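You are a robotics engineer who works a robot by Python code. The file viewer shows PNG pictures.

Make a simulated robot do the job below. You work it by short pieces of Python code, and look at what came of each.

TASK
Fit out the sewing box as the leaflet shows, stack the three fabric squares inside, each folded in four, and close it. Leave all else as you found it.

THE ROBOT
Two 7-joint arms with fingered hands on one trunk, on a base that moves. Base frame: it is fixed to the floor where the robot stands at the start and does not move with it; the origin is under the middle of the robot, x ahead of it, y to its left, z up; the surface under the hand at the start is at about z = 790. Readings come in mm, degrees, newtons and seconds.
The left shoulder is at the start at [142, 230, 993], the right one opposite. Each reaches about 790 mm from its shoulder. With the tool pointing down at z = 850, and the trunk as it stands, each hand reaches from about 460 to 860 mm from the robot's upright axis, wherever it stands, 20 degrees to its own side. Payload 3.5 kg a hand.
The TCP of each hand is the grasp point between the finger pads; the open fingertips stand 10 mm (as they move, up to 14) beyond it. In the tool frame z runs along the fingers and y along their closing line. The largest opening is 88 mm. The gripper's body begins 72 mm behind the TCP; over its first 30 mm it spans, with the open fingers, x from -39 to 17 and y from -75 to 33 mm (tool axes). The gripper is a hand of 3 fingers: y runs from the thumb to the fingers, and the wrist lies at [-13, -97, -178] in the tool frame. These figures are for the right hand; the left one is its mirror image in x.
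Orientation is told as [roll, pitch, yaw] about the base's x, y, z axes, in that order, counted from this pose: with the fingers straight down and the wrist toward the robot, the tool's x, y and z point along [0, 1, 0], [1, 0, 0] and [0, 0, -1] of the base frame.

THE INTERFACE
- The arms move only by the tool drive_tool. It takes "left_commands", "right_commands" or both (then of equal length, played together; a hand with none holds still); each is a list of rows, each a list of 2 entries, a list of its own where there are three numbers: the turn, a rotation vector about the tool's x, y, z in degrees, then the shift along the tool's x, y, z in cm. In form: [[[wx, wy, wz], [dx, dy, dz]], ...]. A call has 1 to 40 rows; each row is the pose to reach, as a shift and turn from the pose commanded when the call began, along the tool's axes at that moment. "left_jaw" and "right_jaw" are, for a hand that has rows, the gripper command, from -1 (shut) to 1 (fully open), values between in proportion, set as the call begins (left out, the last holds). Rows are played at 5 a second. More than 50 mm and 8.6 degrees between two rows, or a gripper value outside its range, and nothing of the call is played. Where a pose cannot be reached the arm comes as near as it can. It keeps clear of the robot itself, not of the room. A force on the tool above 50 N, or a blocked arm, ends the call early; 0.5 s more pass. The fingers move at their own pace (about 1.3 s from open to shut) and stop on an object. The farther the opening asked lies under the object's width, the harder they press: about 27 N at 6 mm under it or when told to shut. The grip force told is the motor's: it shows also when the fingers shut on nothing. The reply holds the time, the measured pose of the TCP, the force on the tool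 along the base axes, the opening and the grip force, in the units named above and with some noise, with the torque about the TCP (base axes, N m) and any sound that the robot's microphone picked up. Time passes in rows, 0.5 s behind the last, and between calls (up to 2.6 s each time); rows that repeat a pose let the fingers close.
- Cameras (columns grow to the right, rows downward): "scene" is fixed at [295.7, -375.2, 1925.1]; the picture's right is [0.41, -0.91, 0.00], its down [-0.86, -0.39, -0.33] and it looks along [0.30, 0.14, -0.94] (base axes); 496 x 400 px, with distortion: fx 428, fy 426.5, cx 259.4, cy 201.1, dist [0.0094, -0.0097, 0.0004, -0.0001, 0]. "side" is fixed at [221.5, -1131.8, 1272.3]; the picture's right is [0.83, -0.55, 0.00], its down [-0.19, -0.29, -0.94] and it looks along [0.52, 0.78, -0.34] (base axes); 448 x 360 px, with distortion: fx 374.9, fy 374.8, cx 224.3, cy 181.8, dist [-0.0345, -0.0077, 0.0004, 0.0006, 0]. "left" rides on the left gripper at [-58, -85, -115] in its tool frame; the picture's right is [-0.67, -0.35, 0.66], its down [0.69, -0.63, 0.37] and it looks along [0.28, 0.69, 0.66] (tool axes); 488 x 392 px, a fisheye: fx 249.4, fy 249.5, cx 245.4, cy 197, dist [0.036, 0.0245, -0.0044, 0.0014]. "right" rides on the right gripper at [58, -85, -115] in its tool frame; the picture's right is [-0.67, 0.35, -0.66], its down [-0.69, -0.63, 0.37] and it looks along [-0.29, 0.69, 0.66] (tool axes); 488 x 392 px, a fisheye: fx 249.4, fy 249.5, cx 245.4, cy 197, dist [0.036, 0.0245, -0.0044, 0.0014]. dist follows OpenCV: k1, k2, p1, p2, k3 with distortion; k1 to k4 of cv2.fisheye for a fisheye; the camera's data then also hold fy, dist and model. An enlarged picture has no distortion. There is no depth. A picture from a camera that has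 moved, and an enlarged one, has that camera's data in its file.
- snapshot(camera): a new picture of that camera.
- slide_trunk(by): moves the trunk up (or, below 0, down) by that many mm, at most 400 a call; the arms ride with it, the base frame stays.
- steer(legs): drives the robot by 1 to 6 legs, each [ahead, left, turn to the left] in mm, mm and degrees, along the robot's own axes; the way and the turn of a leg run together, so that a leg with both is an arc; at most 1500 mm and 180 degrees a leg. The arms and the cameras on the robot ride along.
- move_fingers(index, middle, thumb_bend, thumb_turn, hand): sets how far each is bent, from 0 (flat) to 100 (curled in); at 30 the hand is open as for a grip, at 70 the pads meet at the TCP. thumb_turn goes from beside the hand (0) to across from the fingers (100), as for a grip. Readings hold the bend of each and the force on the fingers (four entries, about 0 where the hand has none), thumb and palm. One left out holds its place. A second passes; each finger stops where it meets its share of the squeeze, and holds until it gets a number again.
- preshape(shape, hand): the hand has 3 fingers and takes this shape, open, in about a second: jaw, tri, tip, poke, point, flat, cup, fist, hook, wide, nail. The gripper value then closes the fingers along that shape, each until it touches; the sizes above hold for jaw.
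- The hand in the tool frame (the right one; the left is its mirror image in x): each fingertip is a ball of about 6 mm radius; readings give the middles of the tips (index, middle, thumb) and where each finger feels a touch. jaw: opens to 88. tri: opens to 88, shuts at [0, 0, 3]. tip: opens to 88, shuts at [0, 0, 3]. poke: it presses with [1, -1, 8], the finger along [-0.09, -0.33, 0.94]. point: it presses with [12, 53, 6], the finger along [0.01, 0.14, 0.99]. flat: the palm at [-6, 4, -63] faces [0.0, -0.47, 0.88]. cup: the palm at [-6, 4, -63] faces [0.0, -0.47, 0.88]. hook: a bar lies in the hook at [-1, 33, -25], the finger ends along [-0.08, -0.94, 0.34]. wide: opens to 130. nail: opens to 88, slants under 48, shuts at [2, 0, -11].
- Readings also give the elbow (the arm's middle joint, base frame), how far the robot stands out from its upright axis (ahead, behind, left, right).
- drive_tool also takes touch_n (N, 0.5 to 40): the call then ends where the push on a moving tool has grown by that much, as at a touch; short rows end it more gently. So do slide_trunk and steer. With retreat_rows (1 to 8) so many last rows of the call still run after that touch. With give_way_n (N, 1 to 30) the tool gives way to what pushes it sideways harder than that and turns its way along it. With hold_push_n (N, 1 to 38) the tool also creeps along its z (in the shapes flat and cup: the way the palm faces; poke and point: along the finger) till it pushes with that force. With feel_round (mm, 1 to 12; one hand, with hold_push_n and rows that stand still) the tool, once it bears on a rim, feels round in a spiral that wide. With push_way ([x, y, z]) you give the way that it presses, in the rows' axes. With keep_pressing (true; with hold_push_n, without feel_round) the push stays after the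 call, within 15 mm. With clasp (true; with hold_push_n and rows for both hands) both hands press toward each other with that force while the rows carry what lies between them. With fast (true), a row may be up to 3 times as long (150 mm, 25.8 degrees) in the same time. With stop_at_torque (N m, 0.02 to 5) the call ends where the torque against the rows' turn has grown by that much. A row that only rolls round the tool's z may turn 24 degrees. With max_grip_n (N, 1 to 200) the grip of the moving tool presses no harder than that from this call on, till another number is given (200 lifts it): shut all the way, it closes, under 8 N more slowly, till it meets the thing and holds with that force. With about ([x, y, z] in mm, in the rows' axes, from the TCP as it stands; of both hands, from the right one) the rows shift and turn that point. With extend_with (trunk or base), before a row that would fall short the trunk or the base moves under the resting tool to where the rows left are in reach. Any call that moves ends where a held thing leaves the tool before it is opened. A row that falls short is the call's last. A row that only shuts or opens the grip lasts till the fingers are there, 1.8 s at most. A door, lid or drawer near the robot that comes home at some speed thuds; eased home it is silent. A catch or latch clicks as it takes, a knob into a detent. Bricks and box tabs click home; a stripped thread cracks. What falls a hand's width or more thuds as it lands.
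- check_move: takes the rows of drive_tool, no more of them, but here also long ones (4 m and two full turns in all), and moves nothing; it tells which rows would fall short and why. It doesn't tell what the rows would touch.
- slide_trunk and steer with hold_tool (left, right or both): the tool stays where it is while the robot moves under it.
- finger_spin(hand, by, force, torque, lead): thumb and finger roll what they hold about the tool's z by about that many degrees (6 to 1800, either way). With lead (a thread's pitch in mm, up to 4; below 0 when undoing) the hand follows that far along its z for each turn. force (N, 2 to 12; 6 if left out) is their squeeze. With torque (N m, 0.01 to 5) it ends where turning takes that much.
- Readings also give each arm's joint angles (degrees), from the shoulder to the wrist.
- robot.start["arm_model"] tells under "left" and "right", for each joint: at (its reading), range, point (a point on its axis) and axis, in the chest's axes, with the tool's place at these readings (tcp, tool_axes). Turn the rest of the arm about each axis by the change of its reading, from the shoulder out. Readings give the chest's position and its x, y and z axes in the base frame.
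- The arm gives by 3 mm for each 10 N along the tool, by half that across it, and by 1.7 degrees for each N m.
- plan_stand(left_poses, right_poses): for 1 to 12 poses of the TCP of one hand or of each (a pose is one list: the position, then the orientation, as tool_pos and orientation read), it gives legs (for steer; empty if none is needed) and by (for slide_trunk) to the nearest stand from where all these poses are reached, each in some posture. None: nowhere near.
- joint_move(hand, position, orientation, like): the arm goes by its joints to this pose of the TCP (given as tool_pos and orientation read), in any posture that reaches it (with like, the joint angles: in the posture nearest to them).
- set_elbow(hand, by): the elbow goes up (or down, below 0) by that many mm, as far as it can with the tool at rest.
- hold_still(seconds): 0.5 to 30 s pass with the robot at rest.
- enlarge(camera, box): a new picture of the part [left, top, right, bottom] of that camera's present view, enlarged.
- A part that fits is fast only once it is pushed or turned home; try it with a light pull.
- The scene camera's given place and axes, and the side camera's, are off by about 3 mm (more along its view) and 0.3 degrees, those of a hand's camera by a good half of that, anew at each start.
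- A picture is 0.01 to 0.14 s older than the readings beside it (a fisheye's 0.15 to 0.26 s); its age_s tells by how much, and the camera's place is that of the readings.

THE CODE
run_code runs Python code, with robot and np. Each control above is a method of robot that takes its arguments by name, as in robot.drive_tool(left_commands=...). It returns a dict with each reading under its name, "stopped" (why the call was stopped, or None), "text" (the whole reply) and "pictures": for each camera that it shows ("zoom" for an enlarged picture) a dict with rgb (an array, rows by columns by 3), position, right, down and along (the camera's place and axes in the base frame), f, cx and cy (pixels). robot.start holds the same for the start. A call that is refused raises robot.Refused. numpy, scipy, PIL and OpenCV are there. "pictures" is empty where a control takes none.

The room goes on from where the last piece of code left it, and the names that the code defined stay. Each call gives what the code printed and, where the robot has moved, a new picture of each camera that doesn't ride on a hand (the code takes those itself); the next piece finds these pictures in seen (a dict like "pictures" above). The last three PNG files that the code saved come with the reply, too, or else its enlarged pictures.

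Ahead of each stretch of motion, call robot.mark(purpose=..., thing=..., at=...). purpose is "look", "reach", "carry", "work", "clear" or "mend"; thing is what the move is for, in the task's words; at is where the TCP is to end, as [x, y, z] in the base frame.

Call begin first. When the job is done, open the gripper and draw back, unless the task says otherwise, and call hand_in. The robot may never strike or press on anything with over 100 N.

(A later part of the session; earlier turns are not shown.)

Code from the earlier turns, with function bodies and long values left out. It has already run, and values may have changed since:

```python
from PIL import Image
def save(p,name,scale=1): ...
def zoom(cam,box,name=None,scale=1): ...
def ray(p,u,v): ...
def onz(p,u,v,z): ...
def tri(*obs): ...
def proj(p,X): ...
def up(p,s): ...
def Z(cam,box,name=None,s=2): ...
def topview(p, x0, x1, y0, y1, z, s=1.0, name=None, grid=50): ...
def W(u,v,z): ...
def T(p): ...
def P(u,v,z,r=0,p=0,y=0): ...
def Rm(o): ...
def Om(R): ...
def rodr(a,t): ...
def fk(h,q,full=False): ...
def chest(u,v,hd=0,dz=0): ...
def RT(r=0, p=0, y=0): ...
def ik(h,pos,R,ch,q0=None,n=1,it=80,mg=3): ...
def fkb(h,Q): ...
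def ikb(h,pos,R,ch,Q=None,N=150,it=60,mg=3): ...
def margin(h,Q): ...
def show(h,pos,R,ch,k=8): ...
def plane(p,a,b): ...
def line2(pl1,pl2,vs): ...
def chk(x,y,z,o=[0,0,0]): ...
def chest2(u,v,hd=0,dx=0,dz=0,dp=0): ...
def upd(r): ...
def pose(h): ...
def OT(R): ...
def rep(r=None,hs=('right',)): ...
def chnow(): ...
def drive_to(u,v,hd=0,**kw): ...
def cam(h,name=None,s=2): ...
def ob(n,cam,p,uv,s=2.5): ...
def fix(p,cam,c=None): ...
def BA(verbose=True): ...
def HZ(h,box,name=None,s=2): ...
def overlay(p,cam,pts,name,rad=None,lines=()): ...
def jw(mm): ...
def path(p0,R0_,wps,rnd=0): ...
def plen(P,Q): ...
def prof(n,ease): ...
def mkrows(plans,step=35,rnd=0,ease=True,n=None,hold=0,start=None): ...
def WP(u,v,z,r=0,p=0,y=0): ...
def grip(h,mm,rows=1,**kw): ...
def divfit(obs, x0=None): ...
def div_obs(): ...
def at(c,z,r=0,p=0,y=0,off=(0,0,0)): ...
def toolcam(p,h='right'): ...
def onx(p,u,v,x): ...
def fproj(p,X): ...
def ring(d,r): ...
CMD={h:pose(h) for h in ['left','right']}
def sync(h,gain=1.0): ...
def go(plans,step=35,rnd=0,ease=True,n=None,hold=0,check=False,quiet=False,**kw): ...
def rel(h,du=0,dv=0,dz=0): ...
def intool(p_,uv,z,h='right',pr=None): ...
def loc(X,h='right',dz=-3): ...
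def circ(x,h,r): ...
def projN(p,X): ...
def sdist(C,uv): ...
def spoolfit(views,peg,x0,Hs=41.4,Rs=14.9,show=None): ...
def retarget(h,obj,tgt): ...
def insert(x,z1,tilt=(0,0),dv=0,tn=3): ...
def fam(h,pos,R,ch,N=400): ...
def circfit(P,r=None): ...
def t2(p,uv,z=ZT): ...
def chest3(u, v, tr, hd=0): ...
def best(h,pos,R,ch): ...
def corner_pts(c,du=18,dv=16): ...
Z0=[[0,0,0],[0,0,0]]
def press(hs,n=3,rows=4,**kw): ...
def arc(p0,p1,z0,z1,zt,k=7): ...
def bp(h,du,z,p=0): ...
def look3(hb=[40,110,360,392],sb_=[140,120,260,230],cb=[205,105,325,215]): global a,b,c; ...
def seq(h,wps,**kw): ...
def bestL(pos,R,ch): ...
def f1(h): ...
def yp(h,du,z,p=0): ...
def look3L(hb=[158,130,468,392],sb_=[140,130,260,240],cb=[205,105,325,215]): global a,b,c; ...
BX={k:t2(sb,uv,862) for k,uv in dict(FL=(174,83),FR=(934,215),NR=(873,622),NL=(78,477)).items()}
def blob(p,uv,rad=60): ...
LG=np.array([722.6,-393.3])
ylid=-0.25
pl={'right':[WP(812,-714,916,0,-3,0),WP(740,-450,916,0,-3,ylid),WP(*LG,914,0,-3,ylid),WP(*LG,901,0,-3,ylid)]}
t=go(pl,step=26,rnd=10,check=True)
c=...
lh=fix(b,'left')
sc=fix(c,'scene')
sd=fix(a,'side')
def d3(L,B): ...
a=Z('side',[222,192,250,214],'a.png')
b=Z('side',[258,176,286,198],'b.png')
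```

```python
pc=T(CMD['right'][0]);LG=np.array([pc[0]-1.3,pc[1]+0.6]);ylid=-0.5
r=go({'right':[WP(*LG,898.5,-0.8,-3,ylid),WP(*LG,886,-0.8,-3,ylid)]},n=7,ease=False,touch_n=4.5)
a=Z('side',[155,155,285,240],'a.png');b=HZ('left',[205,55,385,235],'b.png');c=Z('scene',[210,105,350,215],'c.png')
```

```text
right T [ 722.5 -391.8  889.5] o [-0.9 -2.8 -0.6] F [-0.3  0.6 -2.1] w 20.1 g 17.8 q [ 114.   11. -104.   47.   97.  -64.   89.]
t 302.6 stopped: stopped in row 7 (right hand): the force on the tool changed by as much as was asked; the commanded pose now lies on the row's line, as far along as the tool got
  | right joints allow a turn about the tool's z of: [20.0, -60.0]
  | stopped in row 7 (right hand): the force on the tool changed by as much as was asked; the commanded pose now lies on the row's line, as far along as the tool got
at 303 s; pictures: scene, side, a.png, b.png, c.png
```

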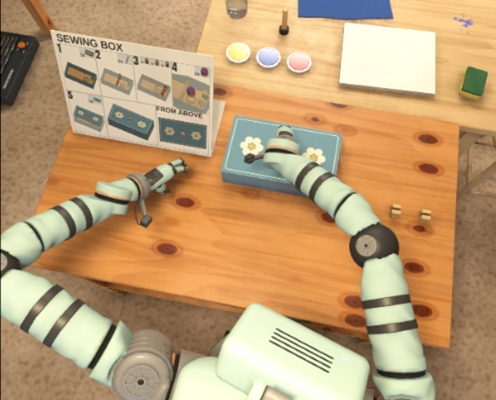

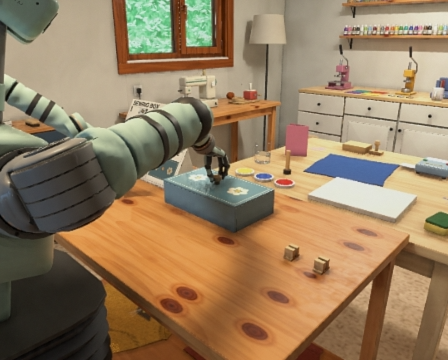

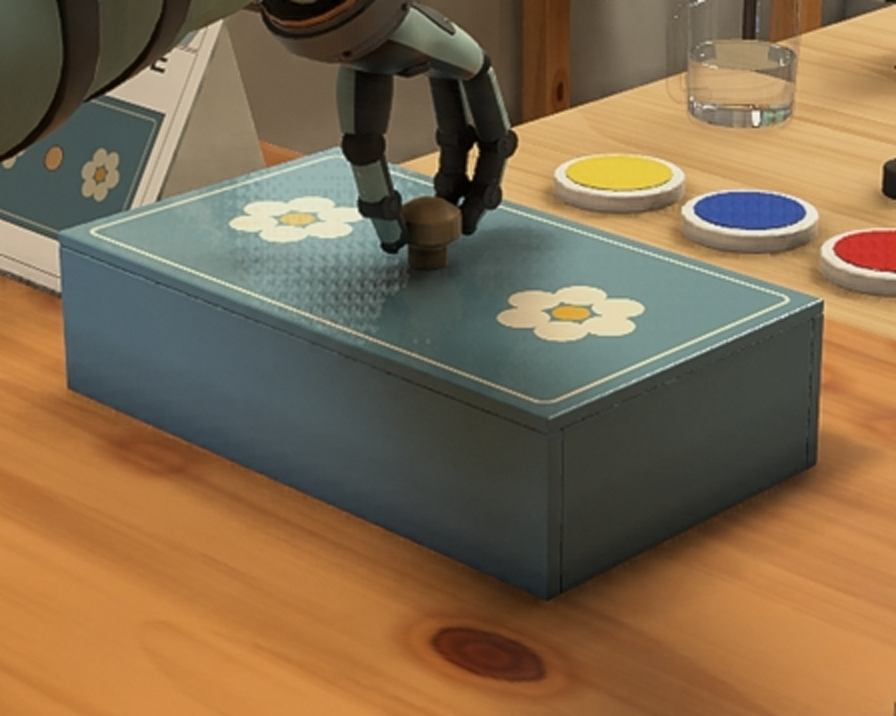

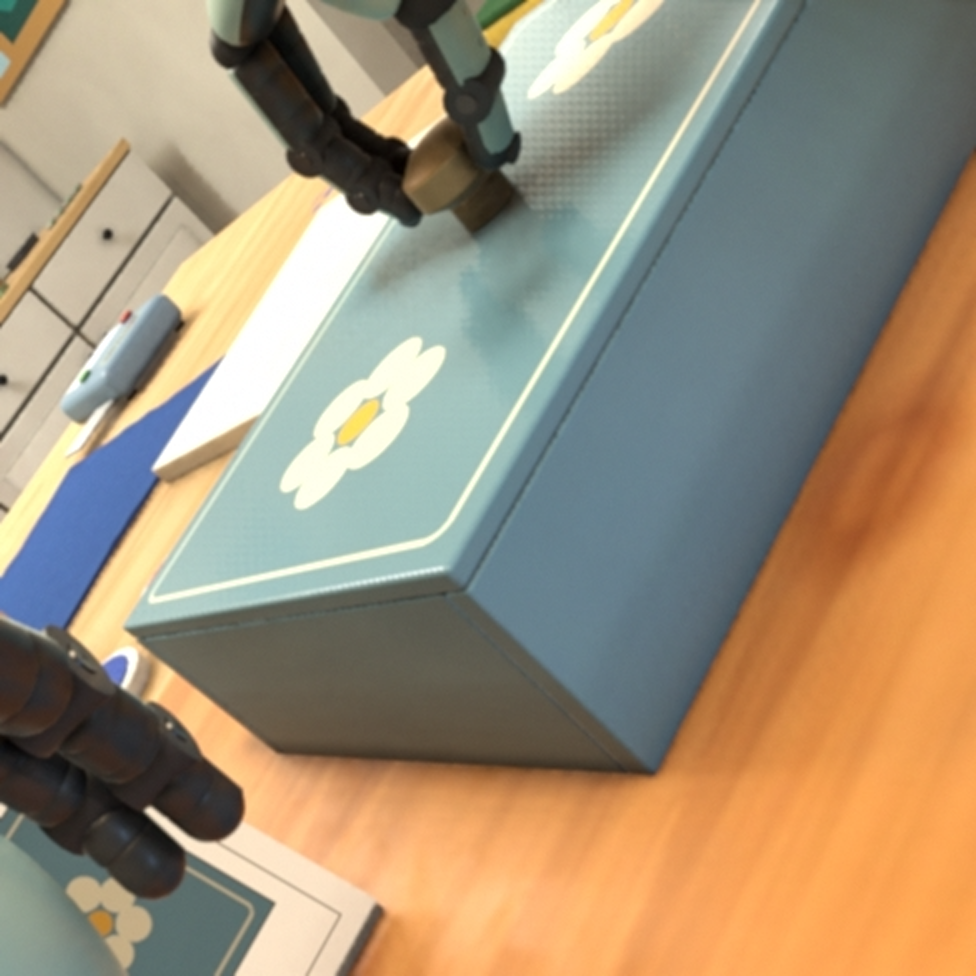

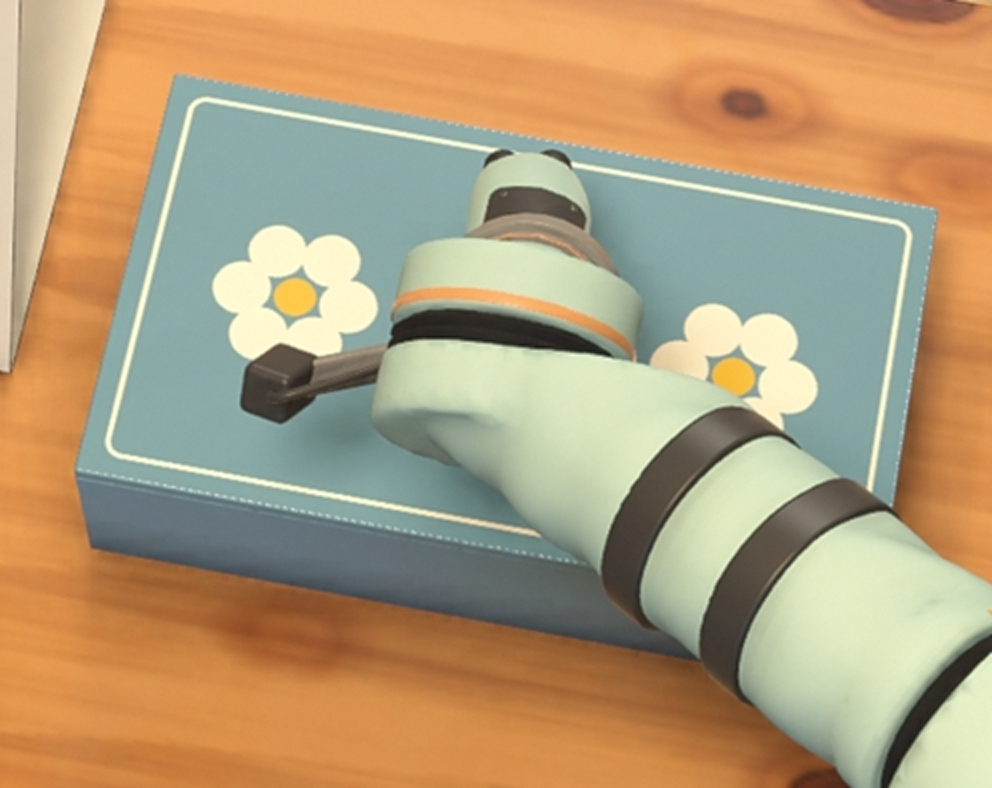

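```python
robot.mark(purpose="work",thing="lid (press home)",at=W(*LG,887).tolist())
r=press(['right'],6,5)
a=Z('side',[155,155,285,240],'a.png')
```

```text
right T [ 722.5 -391.8  889.1] o [-0.9 -2.8 -0.6] F [ 0.5 -0.1  1.7] w 20.1 g 18.4 q [ 113.   10. -104.   46.   97.  -64.   88.]
t 303.8 stopped: None
  | right joints allow a turn about the tool's z of: [20.0, -60.0]
right [[4.7, 16.0, 2.9], [-9.6, 16.0, 3.7], [0.5, -19.2, 1.8]] [11.7, 8.1, 0.1, 0.1, 16.9, 0.0]
at 304 s; pictures: scene, side, a.png
```

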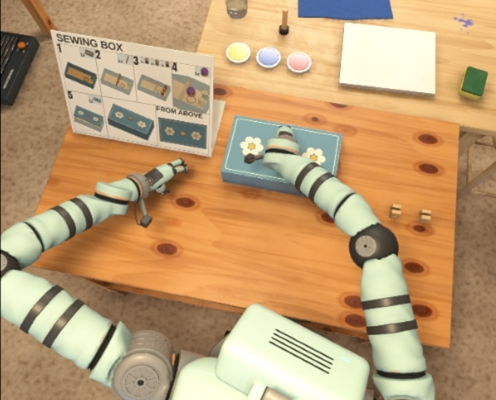

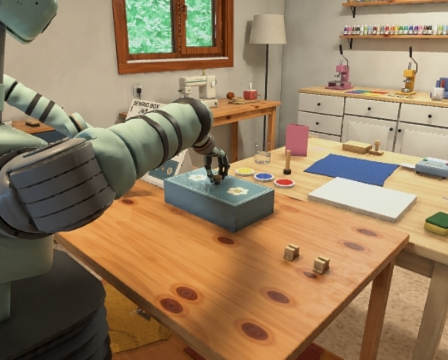

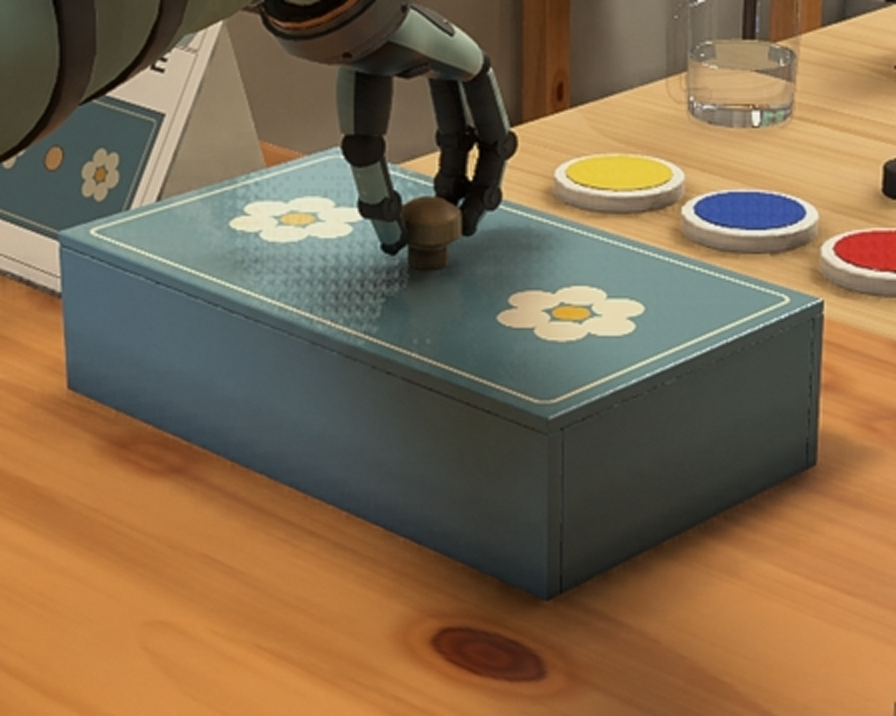

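```python
endp=WP(570,-620,945,0,-10,0)
robot.mark(purpose="clear",thing="lid",at=endp[0].tolist())
c_=mkrows({'right':[rel('right',0,0,48),WP(670,-470,950,0,-6,0),endp]},step=30,rnd=18,start=CMD)
c_['right_commands']=[Z0]*3+c_['right_commands']
r=upd(robot.drive_tool(**c_,right_jaw=jw(70)));CMD['right']=endp;sync('right');rep(r,('left','right'))
a=Z('scene',[200,100,360,220],'a.png');b=HZ('left',[205,55,385,235],'b.png');c=HZ('right',[0,0,300,250],'c.png')
```

```text
left T [ 576.8 -140.5  895.3] o [ -0.2 -18.2 -31.9] F [-0.2 -0.3  0.3] w 59.8 g 0.0 q [ 126.   96. -141.  113.   33.    4.   62.]
right T [ 568.4 -621.2  943.3] o [  0.2 -10.1   0.1] F [-0.3 -0.4  0.7] w 70.0 g 0.0 q [ 126.   67. -115.  128.   67.  -70.  124.]
t 309.6 stopped: None
  | right joints allow a turn about the tool's z of: [80.0, -40.0]
at 310 s; pictures: scene, side, a.png, b.png, c.png
```

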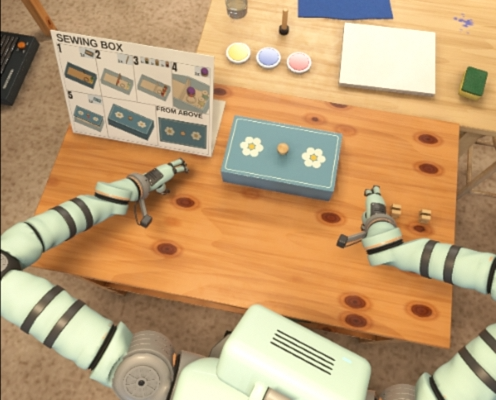

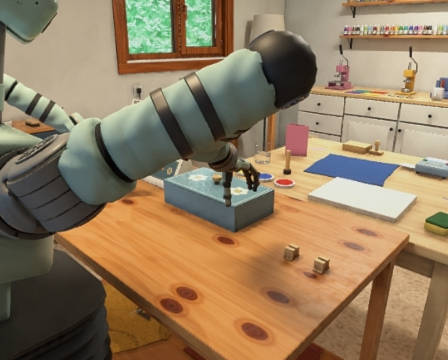

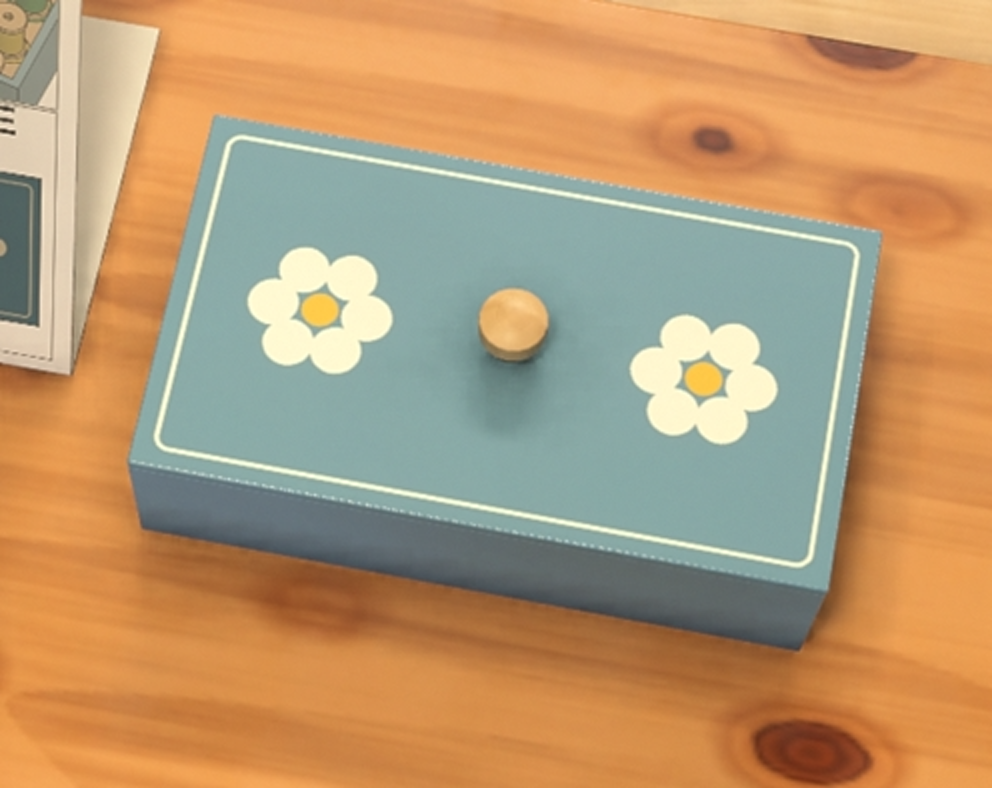

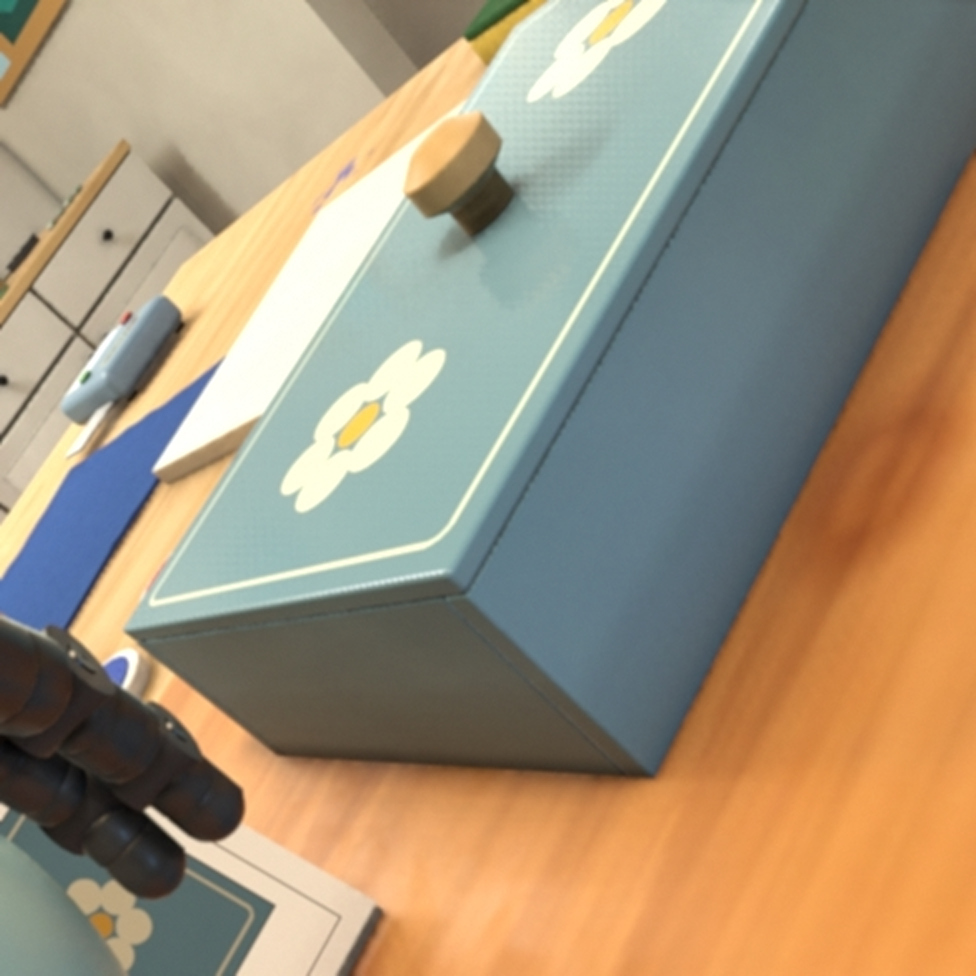

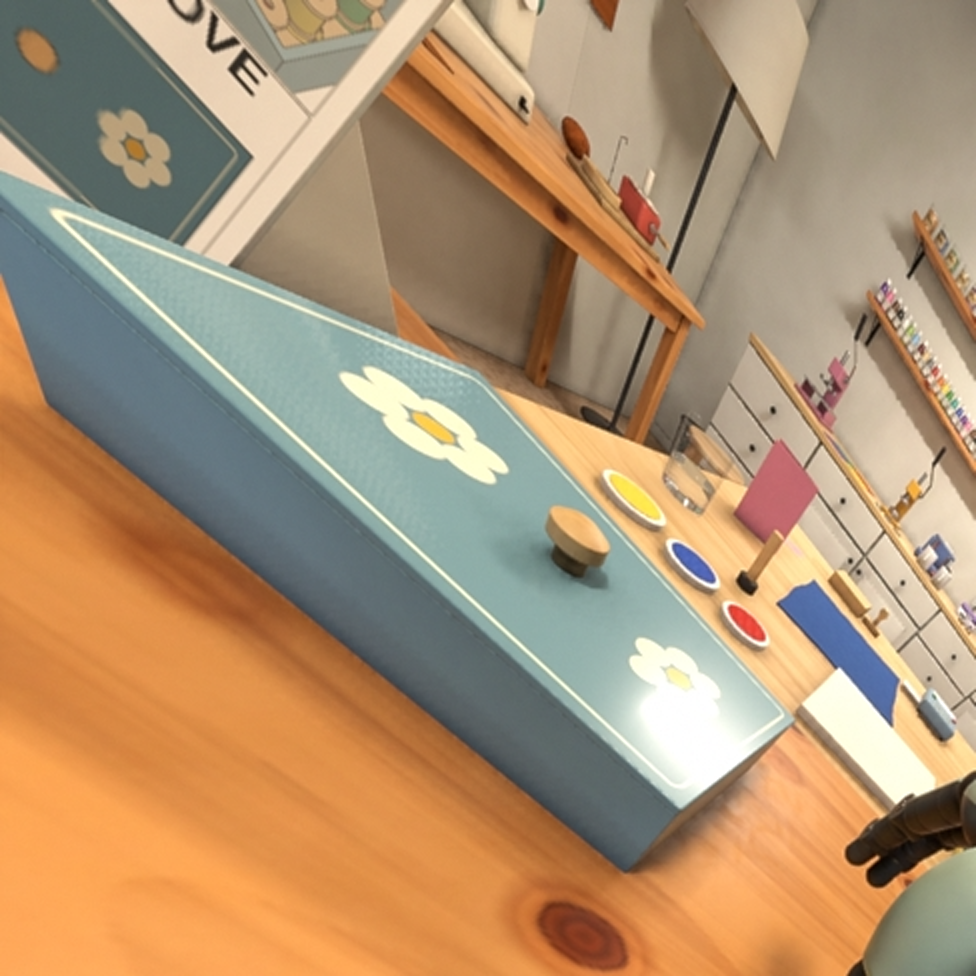

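```python
st=robot.start['pictures']
for k in ('scene','side'):
    now=robot.snapshot(camera=k)['pictures'][k]
    A_=np.asarray(st[k]['rgb']).astype(np.uint8);B_=np.asarray(now['rgb']).astype(np.uint8)
    D_=np.clip(np.abs(A_.astype(int)-B_.astype(int))*3,0,255).astype(np.uint8)
    Image.fromarray(np.hstack([A_,B_,D_])).save(k+'_cmp.png')
```

```text
at 310 s; pictures: scene_cmp.png, side_cmp.png
```

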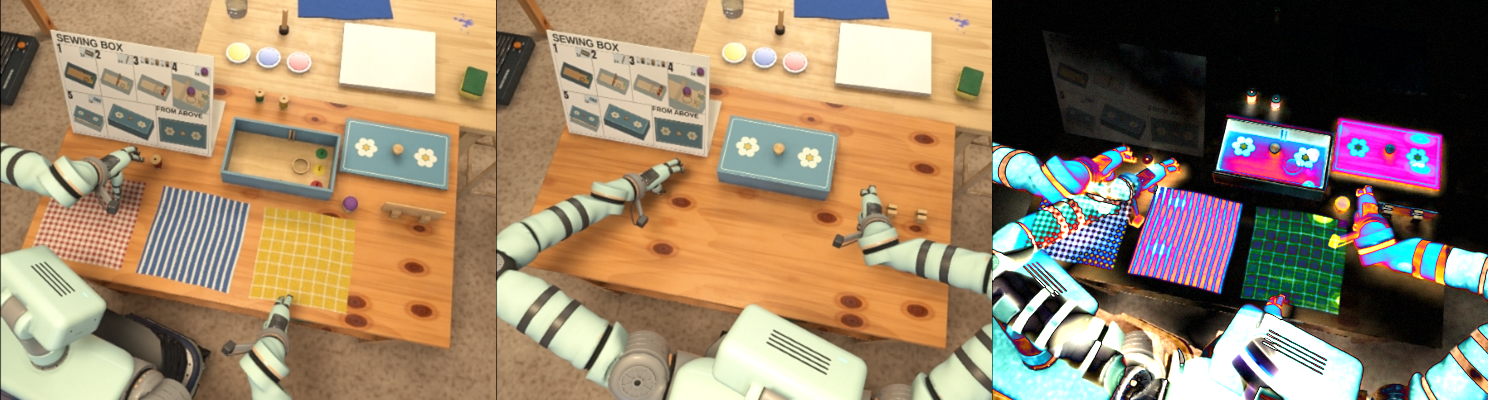

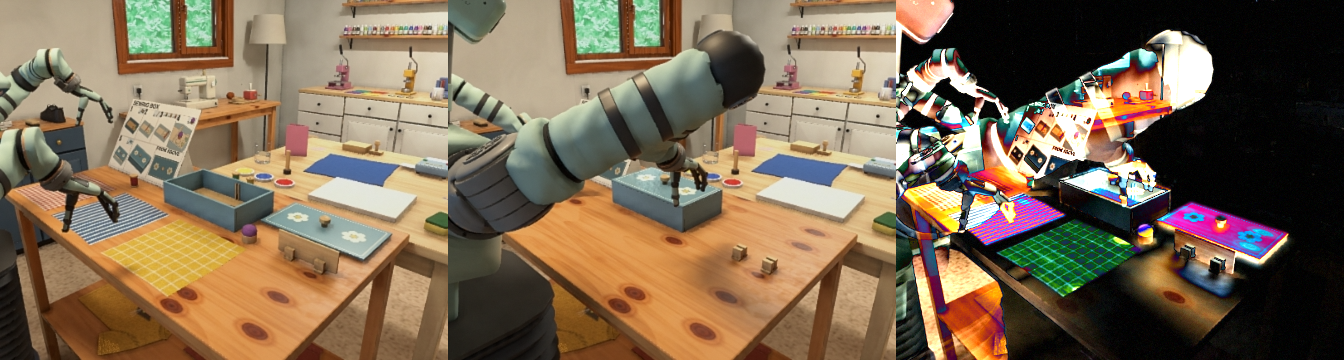

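Request:
hand_in()

```text
Handed in.
```

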